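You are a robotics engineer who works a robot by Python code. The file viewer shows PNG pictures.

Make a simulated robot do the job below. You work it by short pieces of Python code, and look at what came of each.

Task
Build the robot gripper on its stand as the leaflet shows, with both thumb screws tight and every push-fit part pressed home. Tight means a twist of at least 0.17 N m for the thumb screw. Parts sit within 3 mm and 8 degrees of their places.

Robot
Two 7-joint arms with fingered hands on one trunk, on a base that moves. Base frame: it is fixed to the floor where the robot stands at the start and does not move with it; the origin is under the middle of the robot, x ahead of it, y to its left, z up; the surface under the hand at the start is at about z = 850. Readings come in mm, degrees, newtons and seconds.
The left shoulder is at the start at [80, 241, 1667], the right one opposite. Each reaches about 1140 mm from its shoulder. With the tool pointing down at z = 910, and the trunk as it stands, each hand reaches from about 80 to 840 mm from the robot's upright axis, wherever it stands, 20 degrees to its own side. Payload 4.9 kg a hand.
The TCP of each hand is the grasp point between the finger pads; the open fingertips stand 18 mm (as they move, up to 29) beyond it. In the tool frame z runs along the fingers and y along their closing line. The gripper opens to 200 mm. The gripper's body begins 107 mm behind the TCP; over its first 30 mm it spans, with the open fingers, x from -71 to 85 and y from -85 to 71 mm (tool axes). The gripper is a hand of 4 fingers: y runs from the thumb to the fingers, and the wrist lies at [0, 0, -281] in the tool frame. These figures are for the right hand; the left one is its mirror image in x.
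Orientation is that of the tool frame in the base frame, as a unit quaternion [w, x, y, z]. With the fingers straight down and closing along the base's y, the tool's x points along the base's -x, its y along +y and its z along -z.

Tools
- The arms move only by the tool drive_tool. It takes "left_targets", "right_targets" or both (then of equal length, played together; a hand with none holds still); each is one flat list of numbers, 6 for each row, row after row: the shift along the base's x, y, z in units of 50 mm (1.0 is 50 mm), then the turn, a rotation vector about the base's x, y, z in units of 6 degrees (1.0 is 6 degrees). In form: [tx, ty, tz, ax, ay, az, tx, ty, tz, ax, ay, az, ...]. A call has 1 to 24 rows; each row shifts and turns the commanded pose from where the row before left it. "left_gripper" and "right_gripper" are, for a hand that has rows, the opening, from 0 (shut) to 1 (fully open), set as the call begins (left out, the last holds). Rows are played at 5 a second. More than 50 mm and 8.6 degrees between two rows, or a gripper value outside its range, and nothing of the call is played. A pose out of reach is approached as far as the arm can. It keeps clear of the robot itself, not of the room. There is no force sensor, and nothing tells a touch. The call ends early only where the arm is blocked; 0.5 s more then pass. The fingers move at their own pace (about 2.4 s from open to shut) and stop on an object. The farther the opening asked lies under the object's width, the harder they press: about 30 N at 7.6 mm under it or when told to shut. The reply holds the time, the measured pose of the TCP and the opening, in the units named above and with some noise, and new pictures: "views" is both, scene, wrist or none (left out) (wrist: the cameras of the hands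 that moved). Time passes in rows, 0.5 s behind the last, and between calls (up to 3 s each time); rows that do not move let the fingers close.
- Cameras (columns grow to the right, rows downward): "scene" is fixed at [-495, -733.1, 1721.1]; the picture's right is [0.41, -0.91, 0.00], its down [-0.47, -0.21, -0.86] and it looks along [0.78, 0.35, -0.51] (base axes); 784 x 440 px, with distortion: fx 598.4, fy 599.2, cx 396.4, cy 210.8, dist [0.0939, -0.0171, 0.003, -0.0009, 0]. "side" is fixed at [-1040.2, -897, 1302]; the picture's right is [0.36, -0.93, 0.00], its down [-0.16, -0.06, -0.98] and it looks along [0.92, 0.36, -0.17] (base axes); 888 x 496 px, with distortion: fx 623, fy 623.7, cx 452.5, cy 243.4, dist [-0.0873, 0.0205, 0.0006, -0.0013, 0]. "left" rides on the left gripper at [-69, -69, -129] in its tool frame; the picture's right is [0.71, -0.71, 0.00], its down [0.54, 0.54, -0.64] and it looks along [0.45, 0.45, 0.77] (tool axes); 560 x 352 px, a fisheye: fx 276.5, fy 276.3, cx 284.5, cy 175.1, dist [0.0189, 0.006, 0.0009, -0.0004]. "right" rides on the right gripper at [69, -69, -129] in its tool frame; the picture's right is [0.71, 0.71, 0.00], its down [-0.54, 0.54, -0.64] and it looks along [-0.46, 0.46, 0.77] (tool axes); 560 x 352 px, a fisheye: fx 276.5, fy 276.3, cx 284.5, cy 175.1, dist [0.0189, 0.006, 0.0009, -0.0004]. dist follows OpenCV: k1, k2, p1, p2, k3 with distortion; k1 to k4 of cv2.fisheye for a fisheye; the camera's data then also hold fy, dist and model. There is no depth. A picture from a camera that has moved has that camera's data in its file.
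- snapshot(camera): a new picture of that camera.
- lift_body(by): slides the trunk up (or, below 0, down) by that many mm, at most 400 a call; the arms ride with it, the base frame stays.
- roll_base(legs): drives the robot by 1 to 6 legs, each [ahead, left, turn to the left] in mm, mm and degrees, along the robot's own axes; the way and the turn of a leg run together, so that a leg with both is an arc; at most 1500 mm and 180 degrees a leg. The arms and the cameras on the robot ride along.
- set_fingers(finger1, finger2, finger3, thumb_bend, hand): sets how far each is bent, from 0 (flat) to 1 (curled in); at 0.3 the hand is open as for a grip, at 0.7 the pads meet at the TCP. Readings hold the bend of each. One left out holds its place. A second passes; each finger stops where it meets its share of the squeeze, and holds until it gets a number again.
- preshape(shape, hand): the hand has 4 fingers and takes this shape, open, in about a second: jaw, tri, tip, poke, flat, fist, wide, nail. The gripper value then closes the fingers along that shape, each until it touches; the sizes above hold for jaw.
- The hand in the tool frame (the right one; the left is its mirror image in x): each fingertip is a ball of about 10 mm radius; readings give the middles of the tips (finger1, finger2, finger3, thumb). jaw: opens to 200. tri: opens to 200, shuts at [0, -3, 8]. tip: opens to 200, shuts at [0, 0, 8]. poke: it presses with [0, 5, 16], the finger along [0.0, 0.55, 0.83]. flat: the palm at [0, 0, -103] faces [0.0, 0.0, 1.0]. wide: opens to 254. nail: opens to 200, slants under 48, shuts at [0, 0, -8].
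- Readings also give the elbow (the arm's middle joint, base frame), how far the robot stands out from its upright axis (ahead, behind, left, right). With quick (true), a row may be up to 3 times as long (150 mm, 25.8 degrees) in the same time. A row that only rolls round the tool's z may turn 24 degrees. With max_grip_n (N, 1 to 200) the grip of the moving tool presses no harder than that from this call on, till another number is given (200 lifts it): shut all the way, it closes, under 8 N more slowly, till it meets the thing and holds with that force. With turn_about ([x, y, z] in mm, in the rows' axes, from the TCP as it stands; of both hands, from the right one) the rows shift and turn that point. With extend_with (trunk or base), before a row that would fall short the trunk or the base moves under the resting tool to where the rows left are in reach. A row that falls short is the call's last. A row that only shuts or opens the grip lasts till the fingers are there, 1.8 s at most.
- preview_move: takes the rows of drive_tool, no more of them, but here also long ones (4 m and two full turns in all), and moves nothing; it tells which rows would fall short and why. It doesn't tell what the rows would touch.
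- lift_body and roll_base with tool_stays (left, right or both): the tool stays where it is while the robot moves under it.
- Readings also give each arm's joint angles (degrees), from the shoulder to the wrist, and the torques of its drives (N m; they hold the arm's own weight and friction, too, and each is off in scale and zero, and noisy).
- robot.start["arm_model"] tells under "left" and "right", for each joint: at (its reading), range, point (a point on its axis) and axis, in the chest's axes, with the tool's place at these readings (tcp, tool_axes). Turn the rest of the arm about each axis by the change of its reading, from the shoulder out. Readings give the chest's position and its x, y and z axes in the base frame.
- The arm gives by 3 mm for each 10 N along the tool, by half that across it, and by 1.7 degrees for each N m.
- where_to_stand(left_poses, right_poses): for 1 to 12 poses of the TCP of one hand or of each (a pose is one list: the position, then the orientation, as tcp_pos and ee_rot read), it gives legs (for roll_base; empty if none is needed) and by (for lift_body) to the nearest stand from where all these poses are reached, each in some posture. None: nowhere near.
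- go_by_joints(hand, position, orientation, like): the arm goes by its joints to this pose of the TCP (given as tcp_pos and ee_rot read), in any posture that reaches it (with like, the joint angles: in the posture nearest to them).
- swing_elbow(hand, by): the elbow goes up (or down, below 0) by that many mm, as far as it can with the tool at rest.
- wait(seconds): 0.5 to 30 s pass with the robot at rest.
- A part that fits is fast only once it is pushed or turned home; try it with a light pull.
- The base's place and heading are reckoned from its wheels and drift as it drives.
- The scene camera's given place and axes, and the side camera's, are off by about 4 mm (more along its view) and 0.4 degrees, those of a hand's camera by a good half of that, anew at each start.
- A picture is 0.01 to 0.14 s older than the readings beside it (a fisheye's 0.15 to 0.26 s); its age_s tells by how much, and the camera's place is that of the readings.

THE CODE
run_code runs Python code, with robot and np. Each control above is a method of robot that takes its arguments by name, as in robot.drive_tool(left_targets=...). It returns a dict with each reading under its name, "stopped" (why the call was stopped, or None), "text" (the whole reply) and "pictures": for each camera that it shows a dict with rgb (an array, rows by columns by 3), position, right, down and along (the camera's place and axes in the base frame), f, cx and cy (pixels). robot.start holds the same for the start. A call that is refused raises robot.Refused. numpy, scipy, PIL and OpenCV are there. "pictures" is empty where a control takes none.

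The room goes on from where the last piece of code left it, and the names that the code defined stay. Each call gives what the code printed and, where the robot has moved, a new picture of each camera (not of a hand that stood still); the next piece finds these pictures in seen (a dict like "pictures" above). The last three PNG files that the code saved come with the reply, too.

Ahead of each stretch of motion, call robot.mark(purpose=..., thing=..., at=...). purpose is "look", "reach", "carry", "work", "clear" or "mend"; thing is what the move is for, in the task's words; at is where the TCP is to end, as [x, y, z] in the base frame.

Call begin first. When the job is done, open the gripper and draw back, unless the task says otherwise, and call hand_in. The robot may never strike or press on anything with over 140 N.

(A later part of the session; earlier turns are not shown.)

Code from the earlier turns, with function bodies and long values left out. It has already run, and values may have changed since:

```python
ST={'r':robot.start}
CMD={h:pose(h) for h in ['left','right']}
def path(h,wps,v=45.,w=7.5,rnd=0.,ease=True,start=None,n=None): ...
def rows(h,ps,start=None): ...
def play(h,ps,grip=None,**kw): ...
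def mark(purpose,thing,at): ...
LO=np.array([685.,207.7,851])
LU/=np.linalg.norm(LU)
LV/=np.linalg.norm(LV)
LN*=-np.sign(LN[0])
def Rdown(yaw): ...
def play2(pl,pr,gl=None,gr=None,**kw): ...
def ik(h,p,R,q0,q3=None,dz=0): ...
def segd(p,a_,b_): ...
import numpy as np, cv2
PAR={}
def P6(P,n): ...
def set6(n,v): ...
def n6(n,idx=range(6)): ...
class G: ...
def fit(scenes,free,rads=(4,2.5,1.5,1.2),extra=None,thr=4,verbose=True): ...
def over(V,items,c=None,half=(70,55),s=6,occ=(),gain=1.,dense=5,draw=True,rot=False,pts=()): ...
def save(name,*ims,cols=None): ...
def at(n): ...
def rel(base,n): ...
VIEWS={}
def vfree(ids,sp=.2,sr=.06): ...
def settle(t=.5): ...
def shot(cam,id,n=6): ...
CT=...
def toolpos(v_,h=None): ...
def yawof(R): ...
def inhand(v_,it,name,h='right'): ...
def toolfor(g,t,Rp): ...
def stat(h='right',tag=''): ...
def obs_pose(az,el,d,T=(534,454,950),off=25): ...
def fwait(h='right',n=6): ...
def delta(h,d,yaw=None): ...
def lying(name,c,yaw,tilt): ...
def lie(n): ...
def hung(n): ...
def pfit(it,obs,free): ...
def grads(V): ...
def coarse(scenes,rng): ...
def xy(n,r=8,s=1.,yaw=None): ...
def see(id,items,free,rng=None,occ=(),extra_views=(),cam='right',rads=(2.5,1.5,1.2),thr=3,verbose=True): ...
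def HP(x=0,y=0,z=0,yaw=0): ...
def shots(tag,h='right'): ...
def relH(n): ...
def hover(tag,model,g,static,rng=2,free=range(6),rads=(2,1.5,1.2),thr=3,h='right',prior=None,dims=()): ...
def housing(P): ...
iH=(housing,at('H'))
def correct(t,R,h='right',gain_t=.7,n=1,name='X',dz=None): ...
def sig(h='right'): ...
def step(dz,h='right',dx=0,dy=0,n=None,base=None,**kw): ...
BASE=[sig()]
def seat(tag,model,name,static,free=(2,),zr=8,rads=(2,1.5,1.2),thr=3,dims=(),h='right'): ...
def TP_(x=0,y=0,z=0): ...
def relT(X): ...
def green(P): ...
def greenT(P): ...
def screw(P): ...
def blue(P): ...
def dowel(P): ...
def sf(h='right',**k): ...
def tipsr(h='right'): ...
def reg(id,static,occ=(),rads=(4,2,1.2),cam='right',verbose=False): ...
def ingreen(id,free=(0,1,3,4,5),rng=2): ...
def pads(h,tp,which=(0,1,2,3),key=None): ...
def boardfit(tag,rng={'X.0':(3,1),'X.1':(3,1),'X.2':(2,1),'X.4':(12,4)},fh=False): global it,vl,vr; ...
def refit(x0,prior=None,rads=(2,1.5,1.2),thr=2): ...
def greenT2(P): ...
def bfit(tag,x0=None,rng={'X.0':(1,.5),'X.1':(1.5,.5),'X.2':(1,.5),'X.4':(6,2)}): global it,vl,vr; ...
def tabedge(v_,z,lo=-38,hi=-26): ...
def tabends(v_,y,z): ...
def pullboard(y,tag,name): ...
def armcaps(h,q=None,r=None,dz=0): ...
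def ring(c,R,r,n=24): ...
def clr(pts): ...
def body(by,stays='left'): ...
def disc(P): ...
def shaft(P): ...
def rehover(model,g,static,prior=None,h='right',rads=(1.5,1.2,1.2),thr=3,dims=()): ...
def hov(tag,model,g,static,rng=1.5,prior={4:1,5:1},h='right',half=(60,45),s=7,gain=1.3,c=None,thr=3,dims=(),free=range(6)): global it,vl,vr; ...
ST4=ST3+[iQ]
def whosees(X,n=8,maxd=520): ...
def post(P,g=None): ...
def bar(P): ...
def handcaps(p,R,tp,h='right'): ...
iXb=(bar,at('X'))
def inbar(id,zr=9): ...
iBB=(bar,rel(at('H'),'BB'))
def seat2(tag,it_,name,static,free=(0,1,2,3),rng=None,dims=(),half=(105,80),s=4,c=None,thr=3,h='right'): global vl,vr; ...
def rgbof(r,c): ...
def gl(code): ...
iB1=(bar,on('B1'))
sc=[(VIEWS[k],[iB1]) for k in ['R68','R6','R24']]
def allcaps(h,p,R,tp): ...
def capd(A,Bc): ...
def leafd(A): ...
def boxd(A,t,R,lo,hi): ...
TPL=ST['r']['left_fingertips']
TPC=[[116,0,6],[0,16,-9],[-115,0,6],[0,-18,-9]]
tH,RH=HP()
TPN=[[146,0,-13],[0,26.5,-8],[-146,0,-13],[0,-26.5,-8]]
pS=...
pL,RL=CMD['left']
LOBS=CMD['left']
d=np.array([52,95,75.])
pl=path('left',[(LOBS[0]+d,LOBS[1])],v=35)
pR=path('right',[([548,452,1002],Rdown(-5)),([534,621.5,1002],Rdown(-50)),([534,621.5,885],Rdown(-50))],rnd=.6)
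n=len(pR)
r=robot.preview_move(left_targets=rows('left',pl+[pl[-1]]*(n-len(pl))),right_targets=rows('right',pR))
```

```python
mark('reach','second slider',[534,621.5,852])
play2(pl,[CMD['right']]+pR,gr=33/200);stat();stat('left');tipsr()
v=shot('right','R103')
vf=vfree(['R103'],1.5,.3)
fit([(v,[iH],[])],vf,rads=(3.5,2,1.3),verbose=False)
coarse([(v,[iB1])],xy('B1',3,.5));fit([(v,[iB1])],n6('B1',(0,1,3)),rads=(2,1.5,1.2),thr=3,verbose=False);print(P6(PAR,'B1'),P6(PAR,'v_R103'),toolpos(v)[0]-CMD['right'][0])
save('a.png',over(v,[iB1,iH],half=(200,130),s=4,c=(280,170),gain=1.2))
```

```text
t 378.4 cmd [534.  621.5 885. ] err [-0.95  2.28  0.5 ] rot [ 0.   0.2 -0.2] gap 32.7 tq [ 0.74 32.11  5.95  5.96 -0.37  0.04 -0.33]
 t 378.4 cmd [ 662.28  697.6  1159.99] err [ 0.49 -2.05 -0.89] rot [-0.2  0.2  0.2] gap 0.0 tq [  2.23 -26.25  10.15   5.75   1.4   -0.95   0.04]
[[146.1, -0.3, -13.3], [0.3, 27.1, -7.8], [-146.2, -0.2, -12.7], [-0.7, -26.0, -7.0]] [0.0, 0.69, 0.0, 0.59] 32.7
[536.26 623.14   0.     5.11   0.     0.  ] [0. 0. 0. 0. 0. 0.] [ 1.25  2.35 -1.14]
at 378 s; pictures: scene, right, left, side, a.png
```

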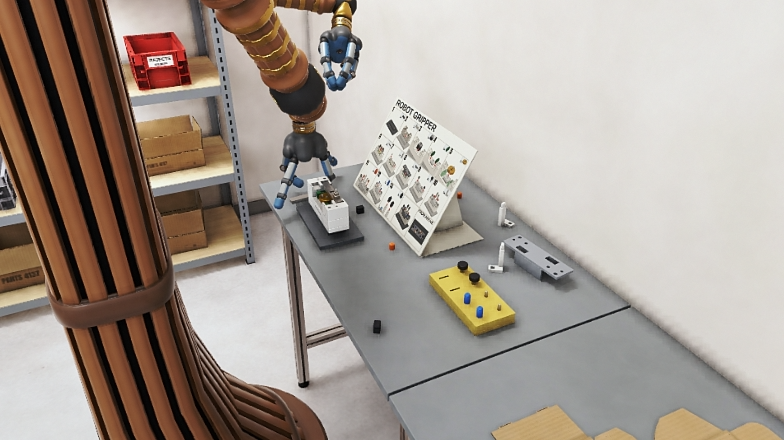

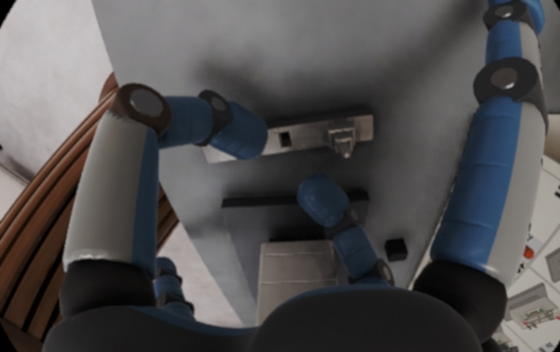

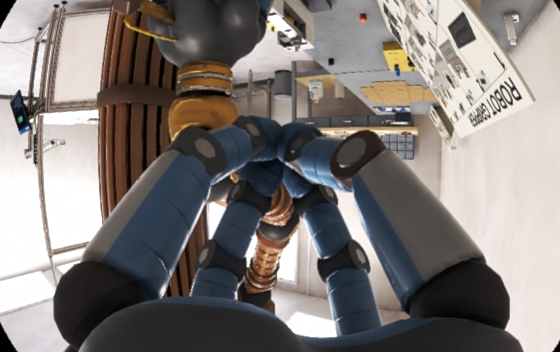

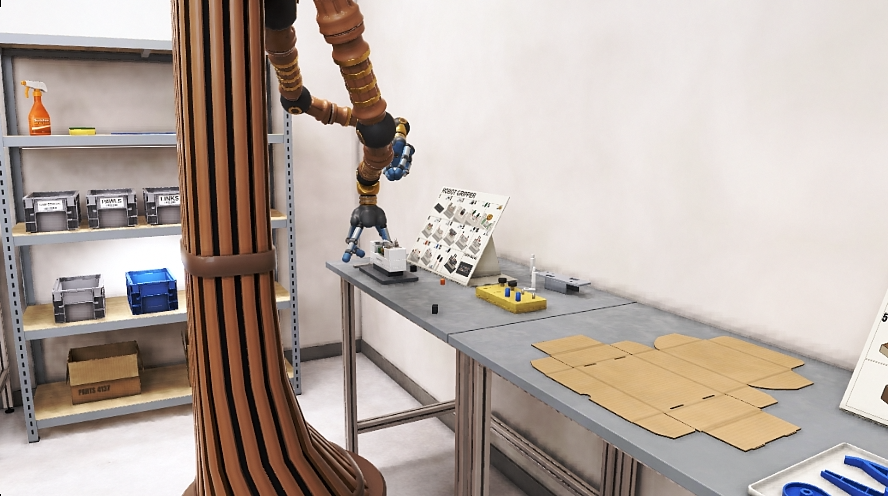

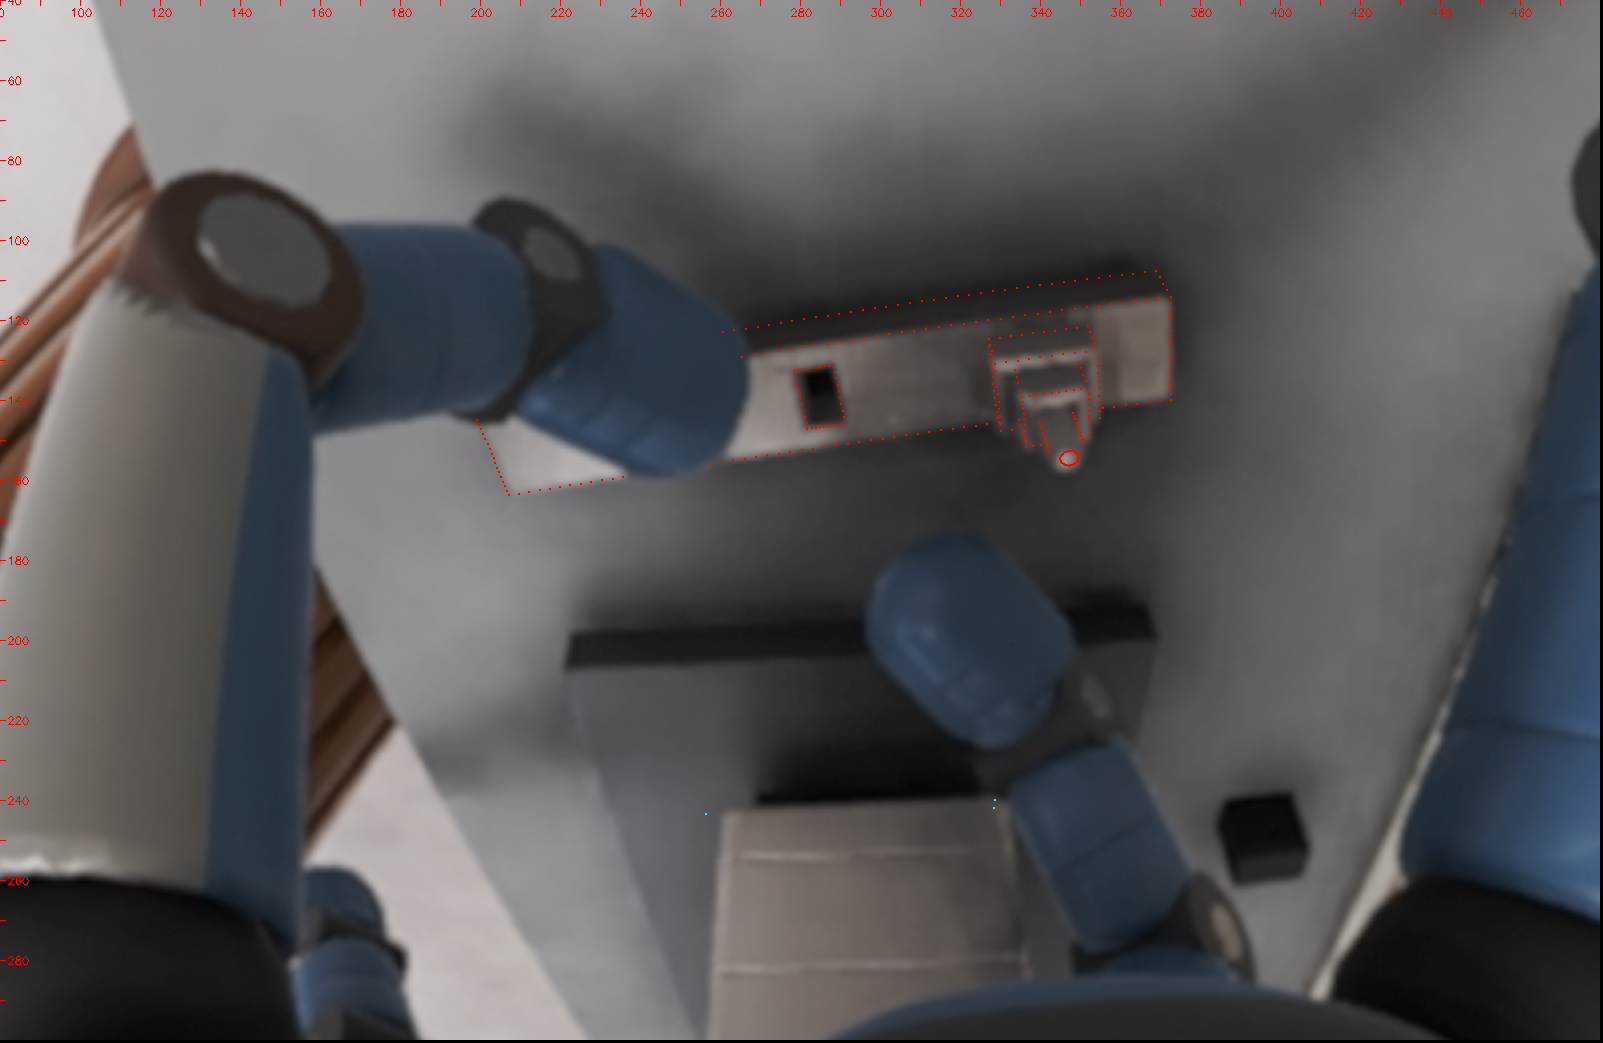

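```python
mark('reach','second slider',[540,643,852])
ps=path('right',[([536.5,621,853.5],Rdown(-50))],n=3,ease=True)
ps+=path('right',[([540,643.5,853],Rdown(-77))],start=ps[-1],n=7,ease=False)
play('right',ps);settle();stat();tipsr()
v=shot('right','R104');set6('B1',[538,638,0,10,0,0])
coarse([(v,[iB1])],{**xy('B1',4,1),'B1.3':(8,1)});fit([(v,[iB1])],n6('B1',(0,1,3)),rads=(2,1.5,1.2),thr=3,verbose=False);print(P6(PAR,'B1'),toolpos(v)[0]-CMD['right'][0]);inhand(v,iB1,'gB')
save('a.png',over(v,[iB1,iH],half=(200,130),s=4,c=(280,170),gain=1.2))
```

```text
t 382.0 cmd [540.  643.5 853. ] err [-1.35  2.86  0.2 ] rot [-0.1  0.4  0.2] gap 32.5 tq [ 0.66 36.53  4.59  4.96 -0.28 -0.14 -0.31]
[[146.1, -0.3, -13.3], [0.2, 25.7, -7.7], [-146.2, -0.2, -12.7], [0.1, -26.1, -7.8]] [0.0, 0.69, 0.0, 0.59] 32.5
[534.51 638.76   0.    16.17   0.     0.  ] [ 0.82  1.47 -1.14]
gB [ 4.62 -7.54 -0.71 93.13  0.35 -0.05]
at 382 s; pictures: scene, right, side, a.png
```

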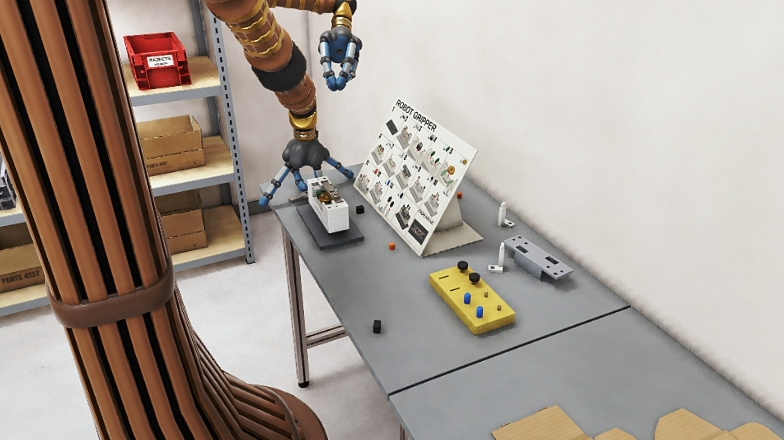

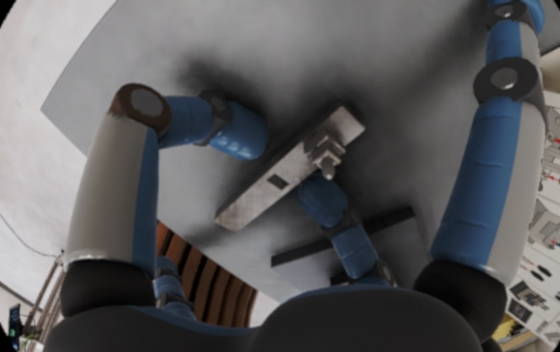

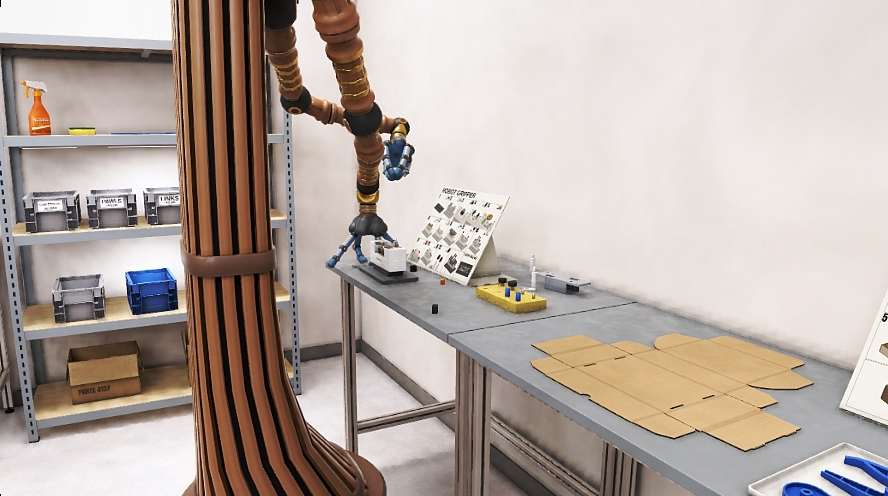

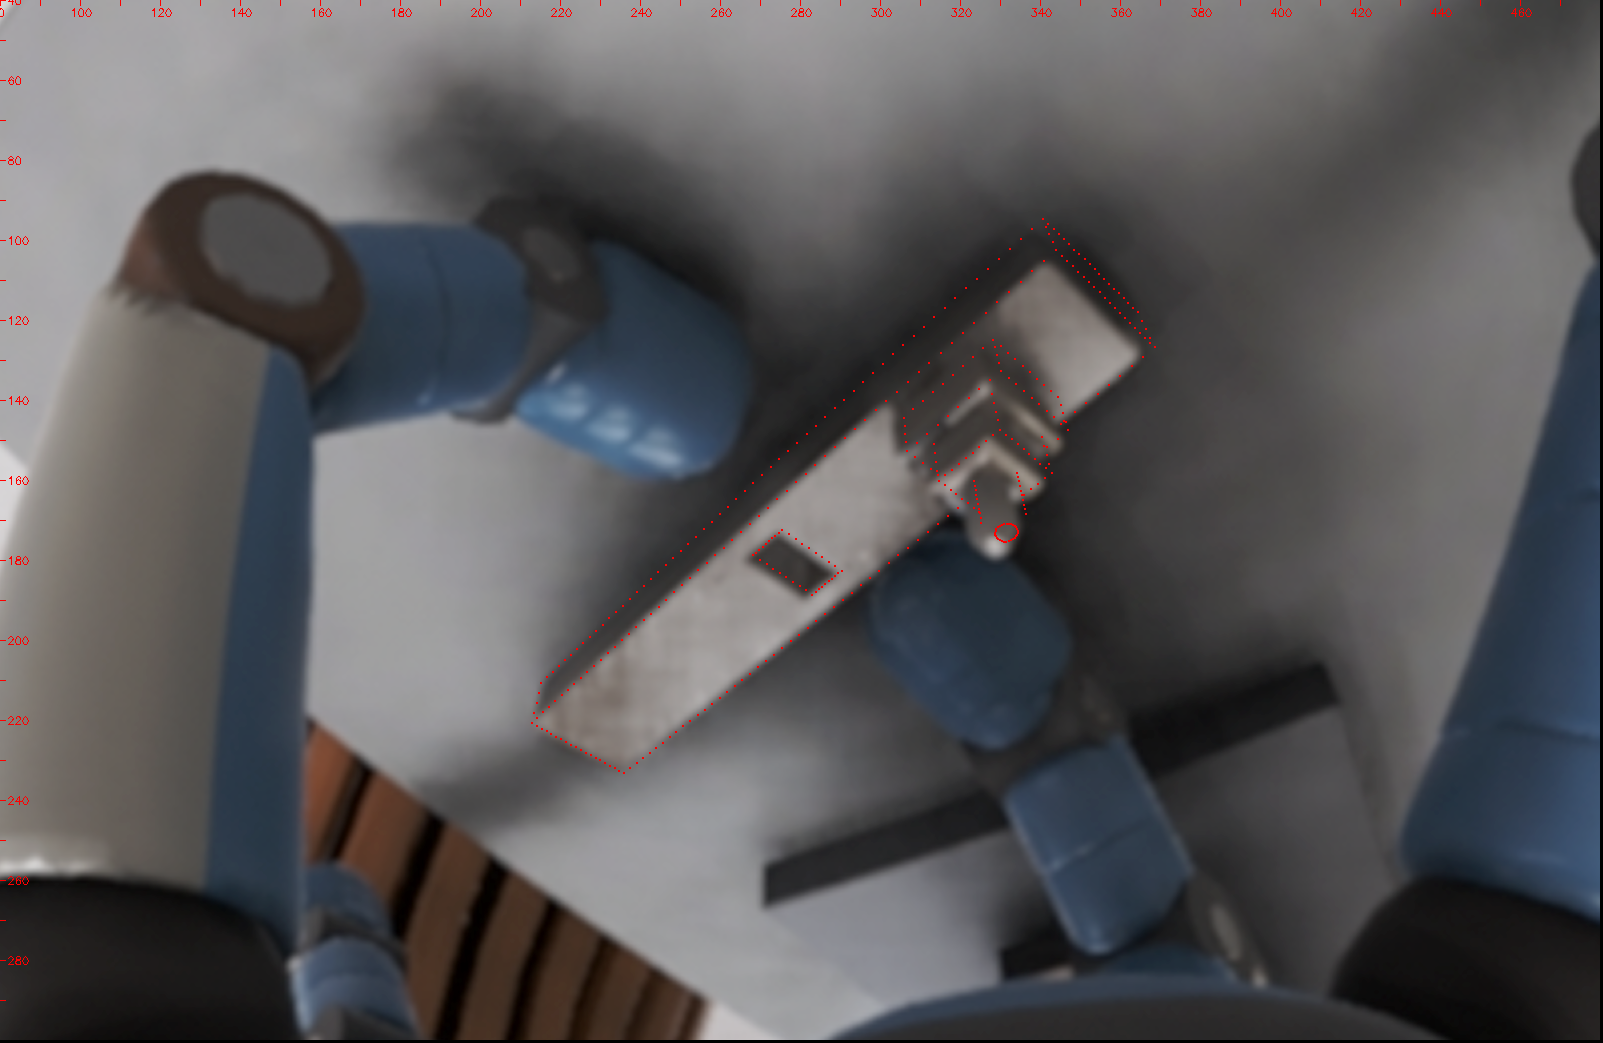

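```python
PAR['B1.0']-=1.3;PAR['B1.1']-=.5
fit([(v,[iB1])],n6('B1',(0,1,3)),rads=(1.5,1.2),thr=3,verbose=False);b1=P6(PAR,'B1');print(b1)
save('a.png',over(v,[iB1],half=(100,80),s=6,c=(290,170),gain=1.4))
off=toolpos(v)[0]-CMD['right'][0];hd=np.radians(b1[3]);tg=np.r_[b1[:2]+3.7*np.array([np.cos(hd),np.sin(hd)])-off[:2],850.];print(tg)
BASE[0]=sig()
play('right',path('right',[(tg+[0,0,1],Rdown(b1[3]-90))],n=2,ease=False));print(sig(),BASE[0])
step(-5.5,n=2)
```

```text
[532.83 638.29   0.    16.14   0.     0.  ]
[535.56 637.85 850.  ]
(np.float64(0.2999999999999545), np.float64(12.016286261368673)) (np.float64(0.20000000000004547), np.float64(13.701069359442982))
cmdz 845.5 z 849.1 yield 3.4 F 6.7 gap 35.6 xyerr [-0.76  2.67] tips [ -1.4  24.9 -10.1] [  0.6 -25.3 -10.2]
at 384 s; pictures: scene, right, side, a.png
```

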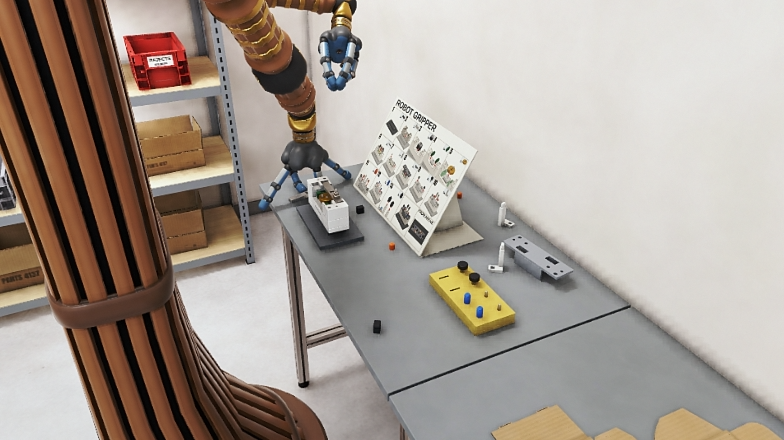

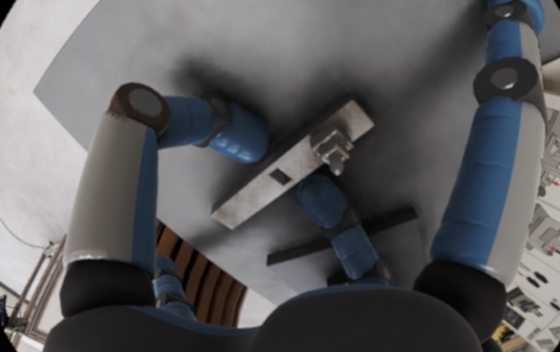

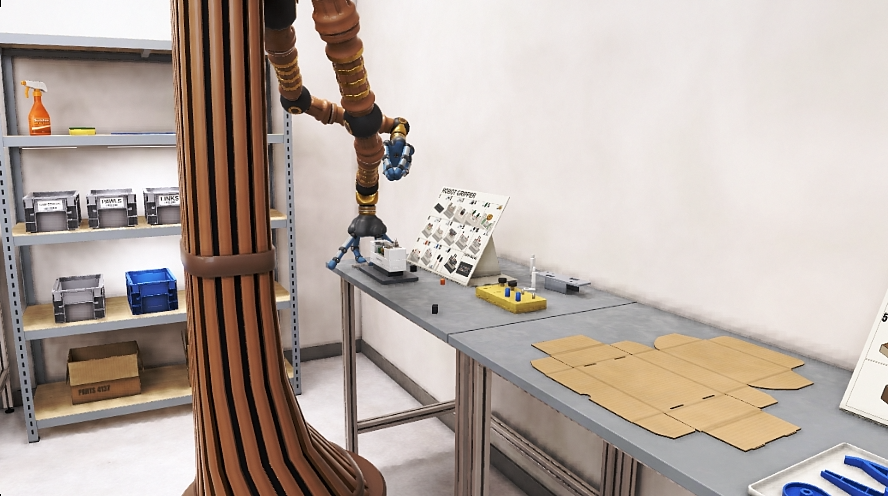

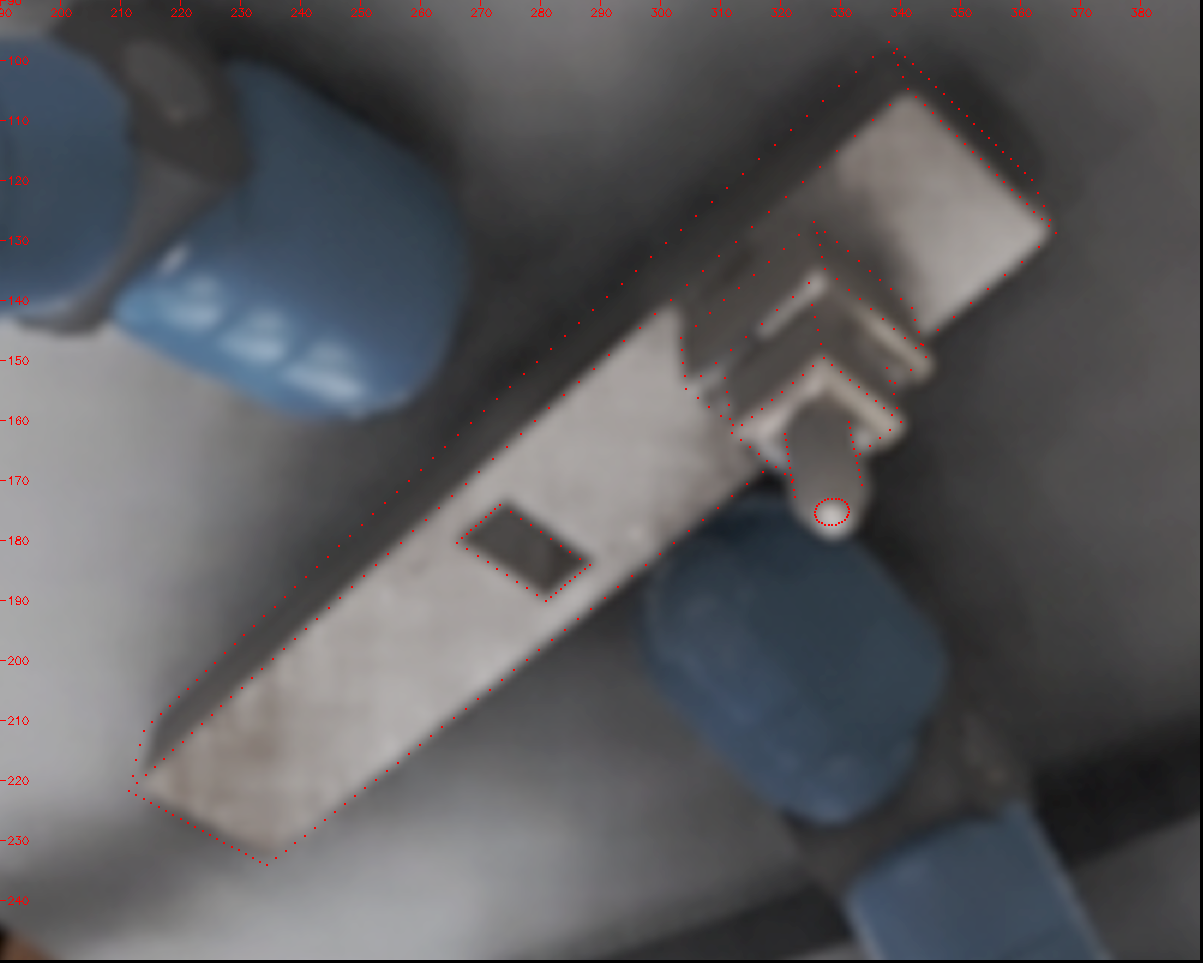

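```python
step(-1,n=1)
play('right',[CMD['right']]*2,grip=0,max_grip_n=12);fwait();tipsr();stat()
mark('carry','second slider',HP(-13.58,0,70)[0])
ps=path('right',[(CMD['right'][0]+[0,0,18],None)],n=8,ease=False)+[]
ps+=path('right',[(CMD['right'][0]+[0,0,40],None)],n=4,ease=False,start=ps[-1])
play('right',ps);tipsr()
set6('gB',[0,-3.7,1,90,0,0]);v=inbar('R105')
save('a.png',over(v,[iXb],half=(110,85),s=6,c=(290,165),gain=1.4))
```

```text
cmdz 844.5 z 848.7 yield 4.0 F 6.4 gap 32.7 xyerr [0.57 4.04] tips [  0.8  23.1 -11.5] [  0.1 -23.4 -10.1]
[[137.6, 0.1, -6.0], [0.3, 17.0, -9.3], [-128.2, 0.4, -0.2], [-0.5, -16.0, -9.5]] [0.01, 0.73, 0.17, 0.61] 20.2
 t 387.4 cmd [535.56 637.85 844.5 ] err [1.6  6.08 4.6 ] rot [ 0.3 -0.9  0.2] gap 20.2 tq [ 0.15 27.1   4.47  2.65  0.33 -0.17 -0.33]
[[120.3, 0.2, 3.0], [-0.3, 16.9, -8.8], [-116.1, 0.2, 5.4], [0.1, -15.4, -9.2]] [0.22, 0.73, 0.26, 0.62] 15.2
X [531.05 636.79 883.56  16.21   1.37  -0.18]
gB [-0.16 -4.91  0.95 90.03  0.61  1.3 ]
at 390 s; pictures: scene, right, side, a.png
```

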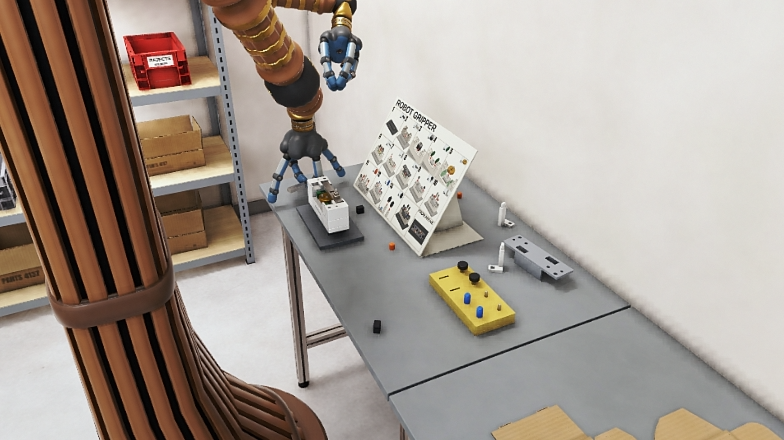

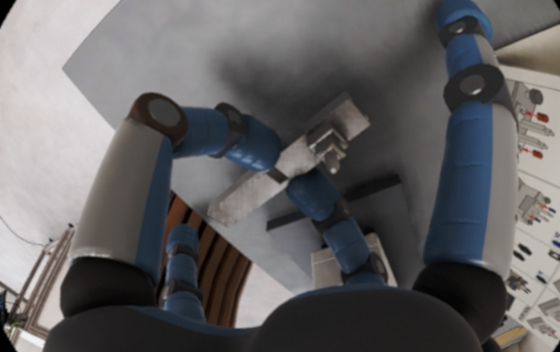

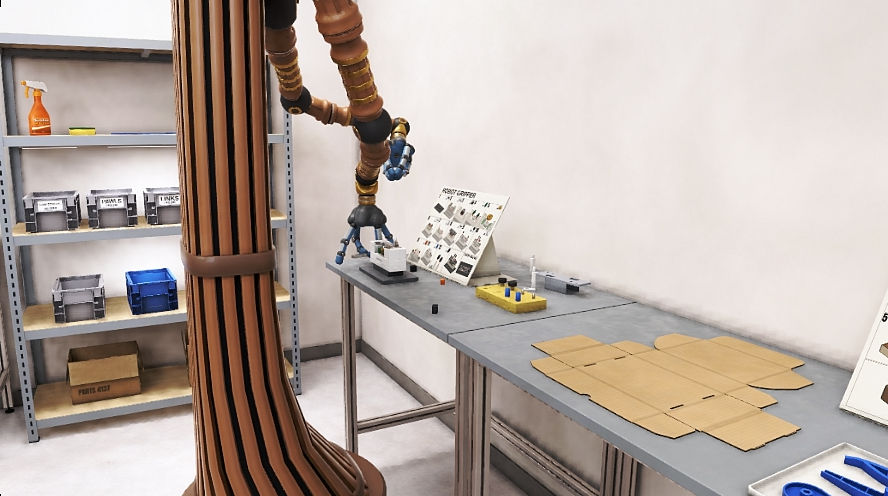

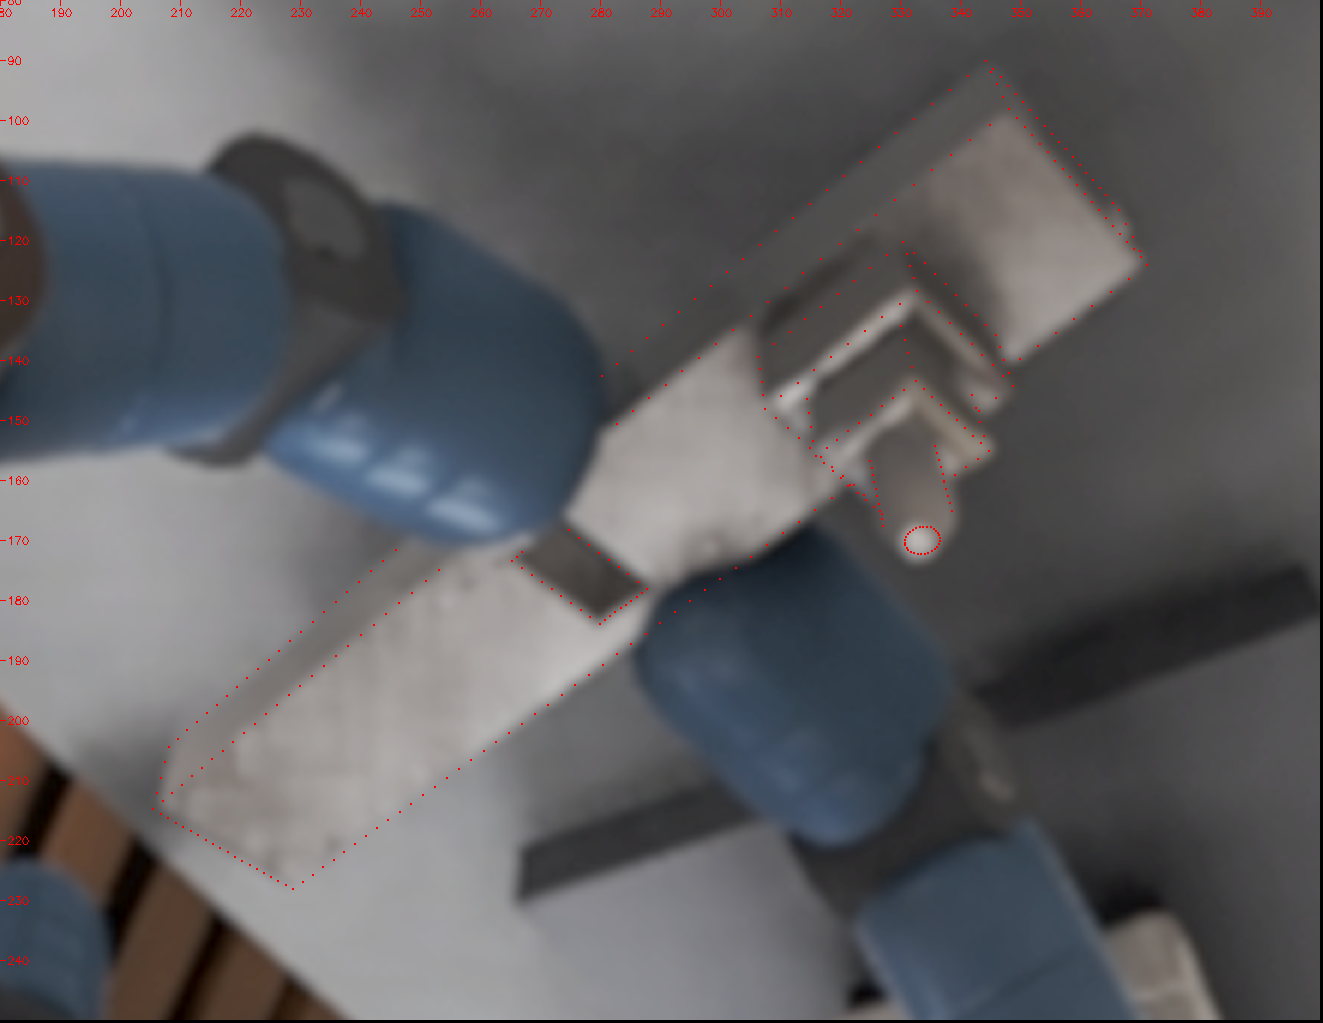

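```python
iBB=iBB if 'iBB' in globals() else (bar,rel(at('H'),'BB'))
ST5=ST4+[iBB]
pt,Rt=toolfor('gB',*HP(-13.58,-0.5,74,90));pt=pt-np.array([-.5,2.4,-1]);print(pt,yawof(Rt))
p0,R0=CMD['right']
pR=path('right',[([p0[0],p0[1],992],Rdown(-66)),(np.r_[pt[:2]+[0,6],992],Rt),(pt,Rt)],rnd=.7,v=36,w=7)
pl0=path('left',[LOBS],v=35);pl=[CMD['left']]*(len(pR)-len(pl0))+pl0
print(len(pR),[round(capd(allcaps('right',*pR[max(i-1,0)],TPC),allcaps('left',*pl[i],TPL))) for i,x in enumerate(pR)])
print([(x[0].round(0).tolist(),round(boxd(allcaps('right',*x,TPC),tH,RH,(-28.3,-90.2,0),(28.3,90.2,67.6))),round(leafd(allcaps('right',*x,TPC)))) for x in pR])
```

```text
[521.24 456.31 958.07] -0.6776825576936402
15 [70, 70, 71, 60, 60, 70, 83, 96, 111, 114, 101, 89, 78, 79, 83]
[([536.0, 638.0, 901.0], 13, 43), ([536.0, 638.0, 936.0], 31, 62), ([536.0, 638.0, 971.0], 54, 80), ([535.0, 629.0, 991.0], 62, 93), ([533.0, 611.0, 992.0], 55, 99), ([532.0, 592.0, 992.0], 48, 105), ([530.0, 574.0, 992.0], 41, 114), ([529.0, 555.0, 992.0], 38, 124), ([527.0, 537.0, 992.0], 38, 135), ([526.0, 518.0, 992.0], 31, 148), ([524.0, 499.0, 992.0], 26, 156), ([523.0, 481.0, 992.0], 25, 156), ([522.0, 465.0, 985.0], 23, 154), ([521.0, 458.0, 967.0], 13, 146), ([521.0, 456.0, 958.0], 4, 141)]
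at 390 s; pictures: none, as the robot has not moved
```

```python
play2(pl,pR);settle();stat();stat('left')
hov('106',bar,'gB',ST5,rng={**xy('X',1.5,.5),'X.3':(2,1),'X.4':(3,1)},prior={},half=(115,85),s=4)
```

```text
t 395.0 cmd [521.24 456.31 958.07] err [0.29 2.45 0.43] rot [-0.1  0.1 -0.1] gap 15.3 tq [ 1.   14.78  6.71  7.56 -0.3  -0.15 -0.26]
 t 395.0 cmd [ 610.28  602.6  1084.99] err [ 0.38 -1.3  -0.79] rot [-0.2  0.3  0. ] gap 0.0 tq [  1.86 -20.84   8.53   7.31   1.39  -0.83   0.07]
gB [ 0.08 -4.55  0.47 91.15  0.61  0.74]
rel [-12.26  -0.78  71.99  91.65  -0.24  -0.38] tool-cmd [ 0.52  1.75 -2.56] {}
at 395 s; pictures: scene, right, left, side, a.png
```

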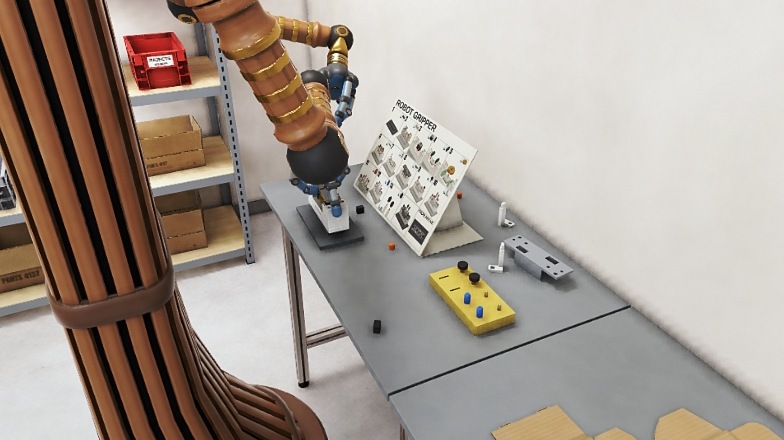

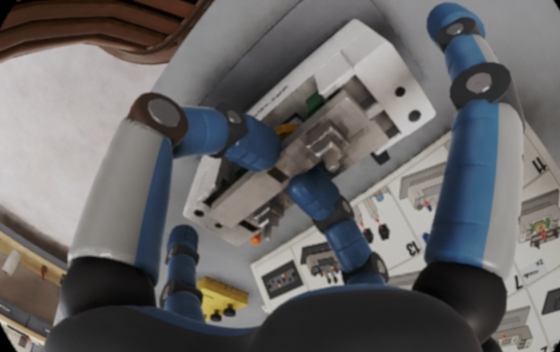

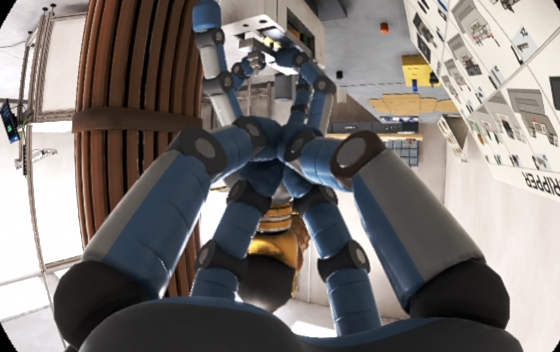

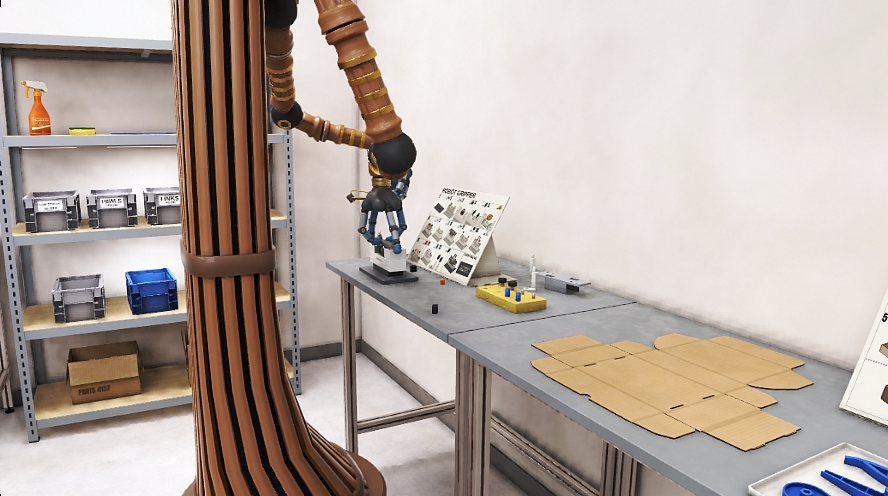

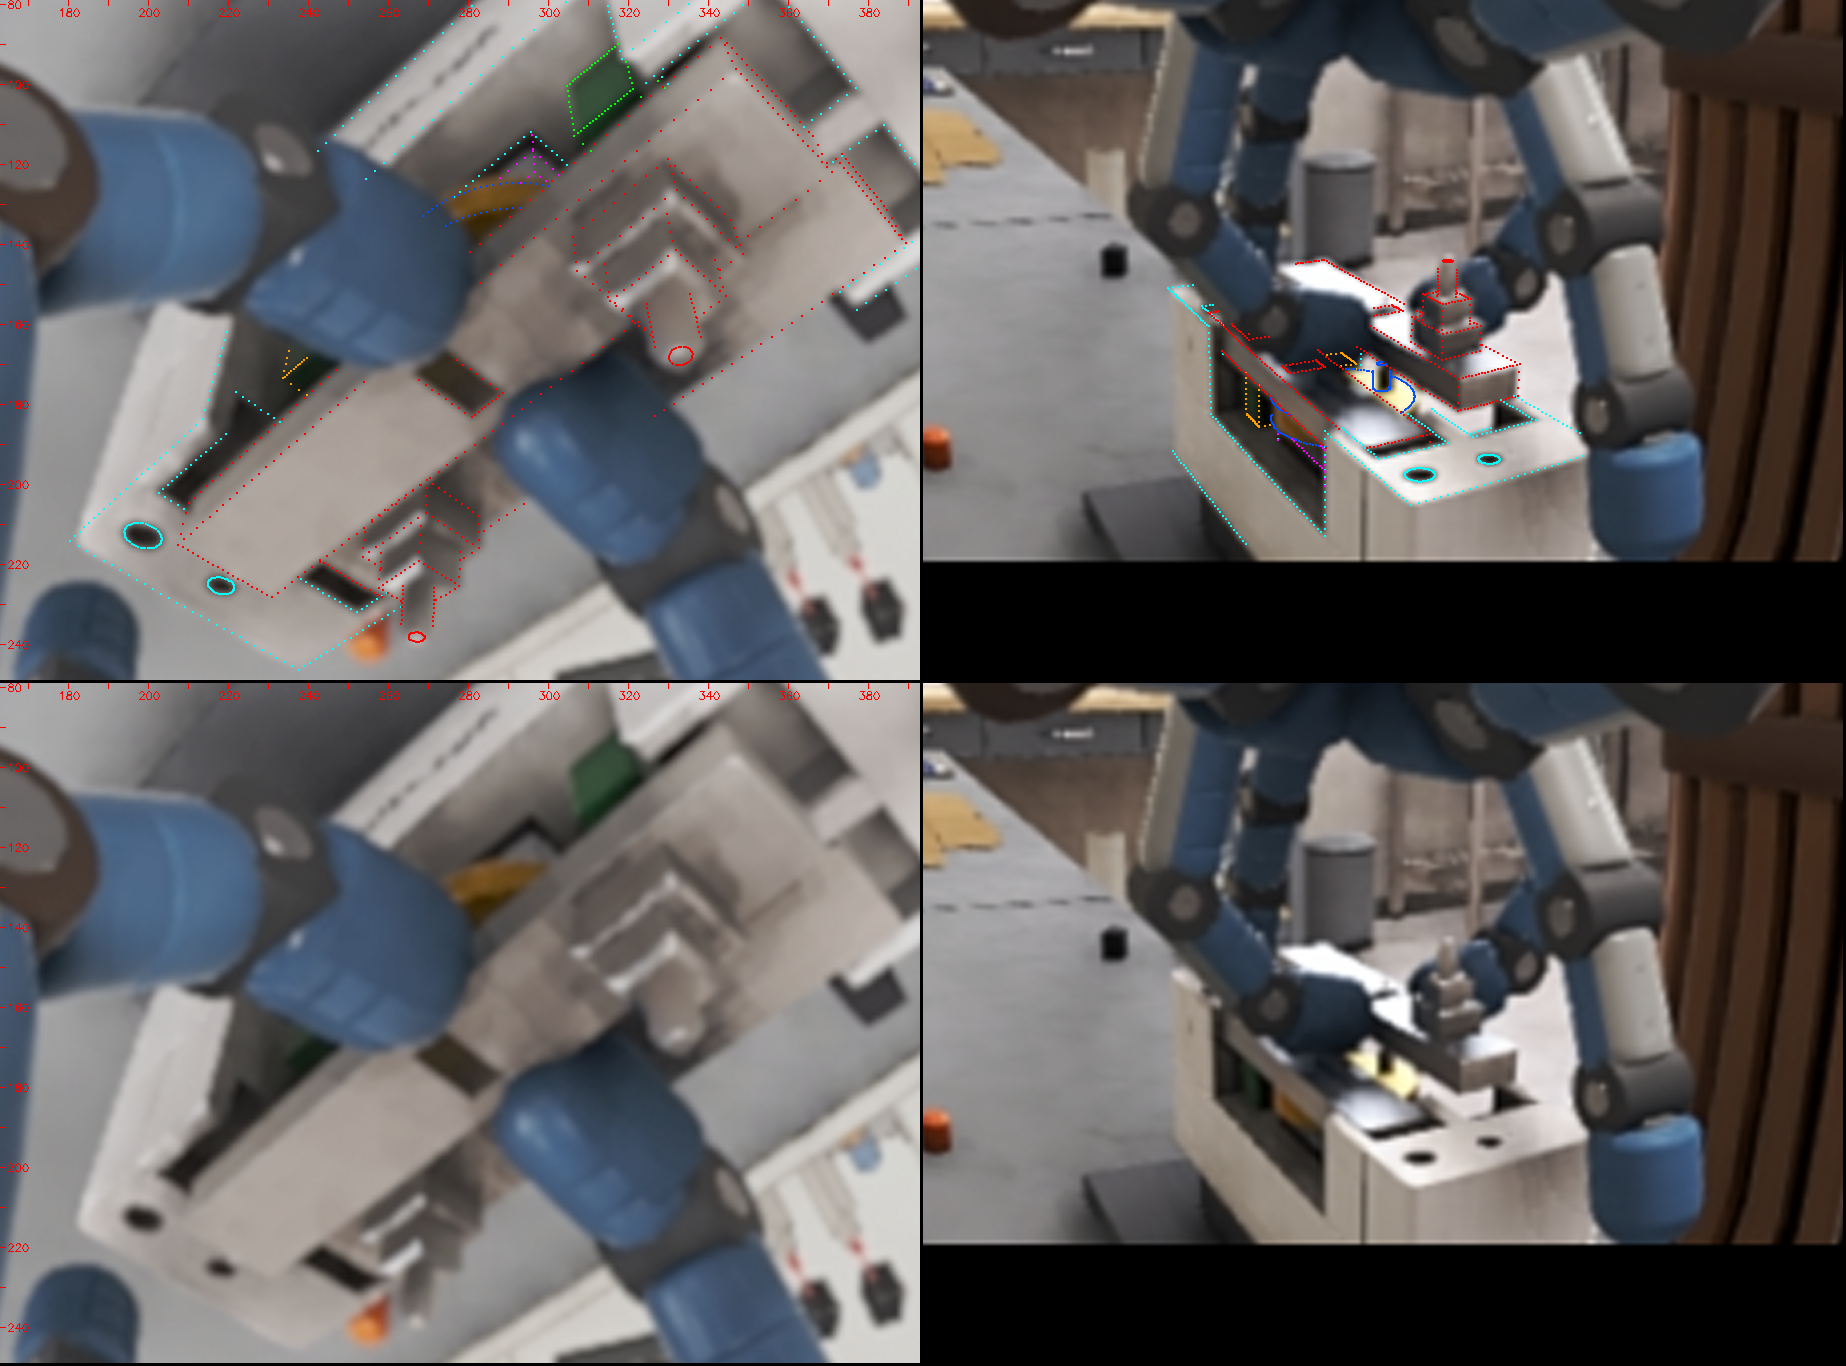

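```python
tg=correct(*HP(-13.45,-0.5,70.3,90),gain_t=.5)
play('right',path('right',[tg],n=2,ease=False));settle();stat()
hov('107',bar,'gB',ST5,rng={**xy('X',1,.5),'X.3':(1,.5)},prior={},half=(115,85),s=4)
```

```text
corr [-1.19  0.29 -1.69] [ 0.25  0.37 -1.65]
 t 396.3 cmd [520.14 456.62 956.39] err [-0.14  0.86 -1.29] rot [ 0.1 -0.1 -0. ] gap 15.3 tq [ 0.58 14.42  6.75  7.43 -0.31 -0.18 -0.3 ]
gB [ 0.18 -4.65  0.29 91.11  0.6   0.64]
rel [-13.92  -0.39  70.53  90.04   0.13  -0.6 ] tool-cmd [-0.02  1.96 -2.13] {}
at 396 s; pictures: scene, side, a.png
```

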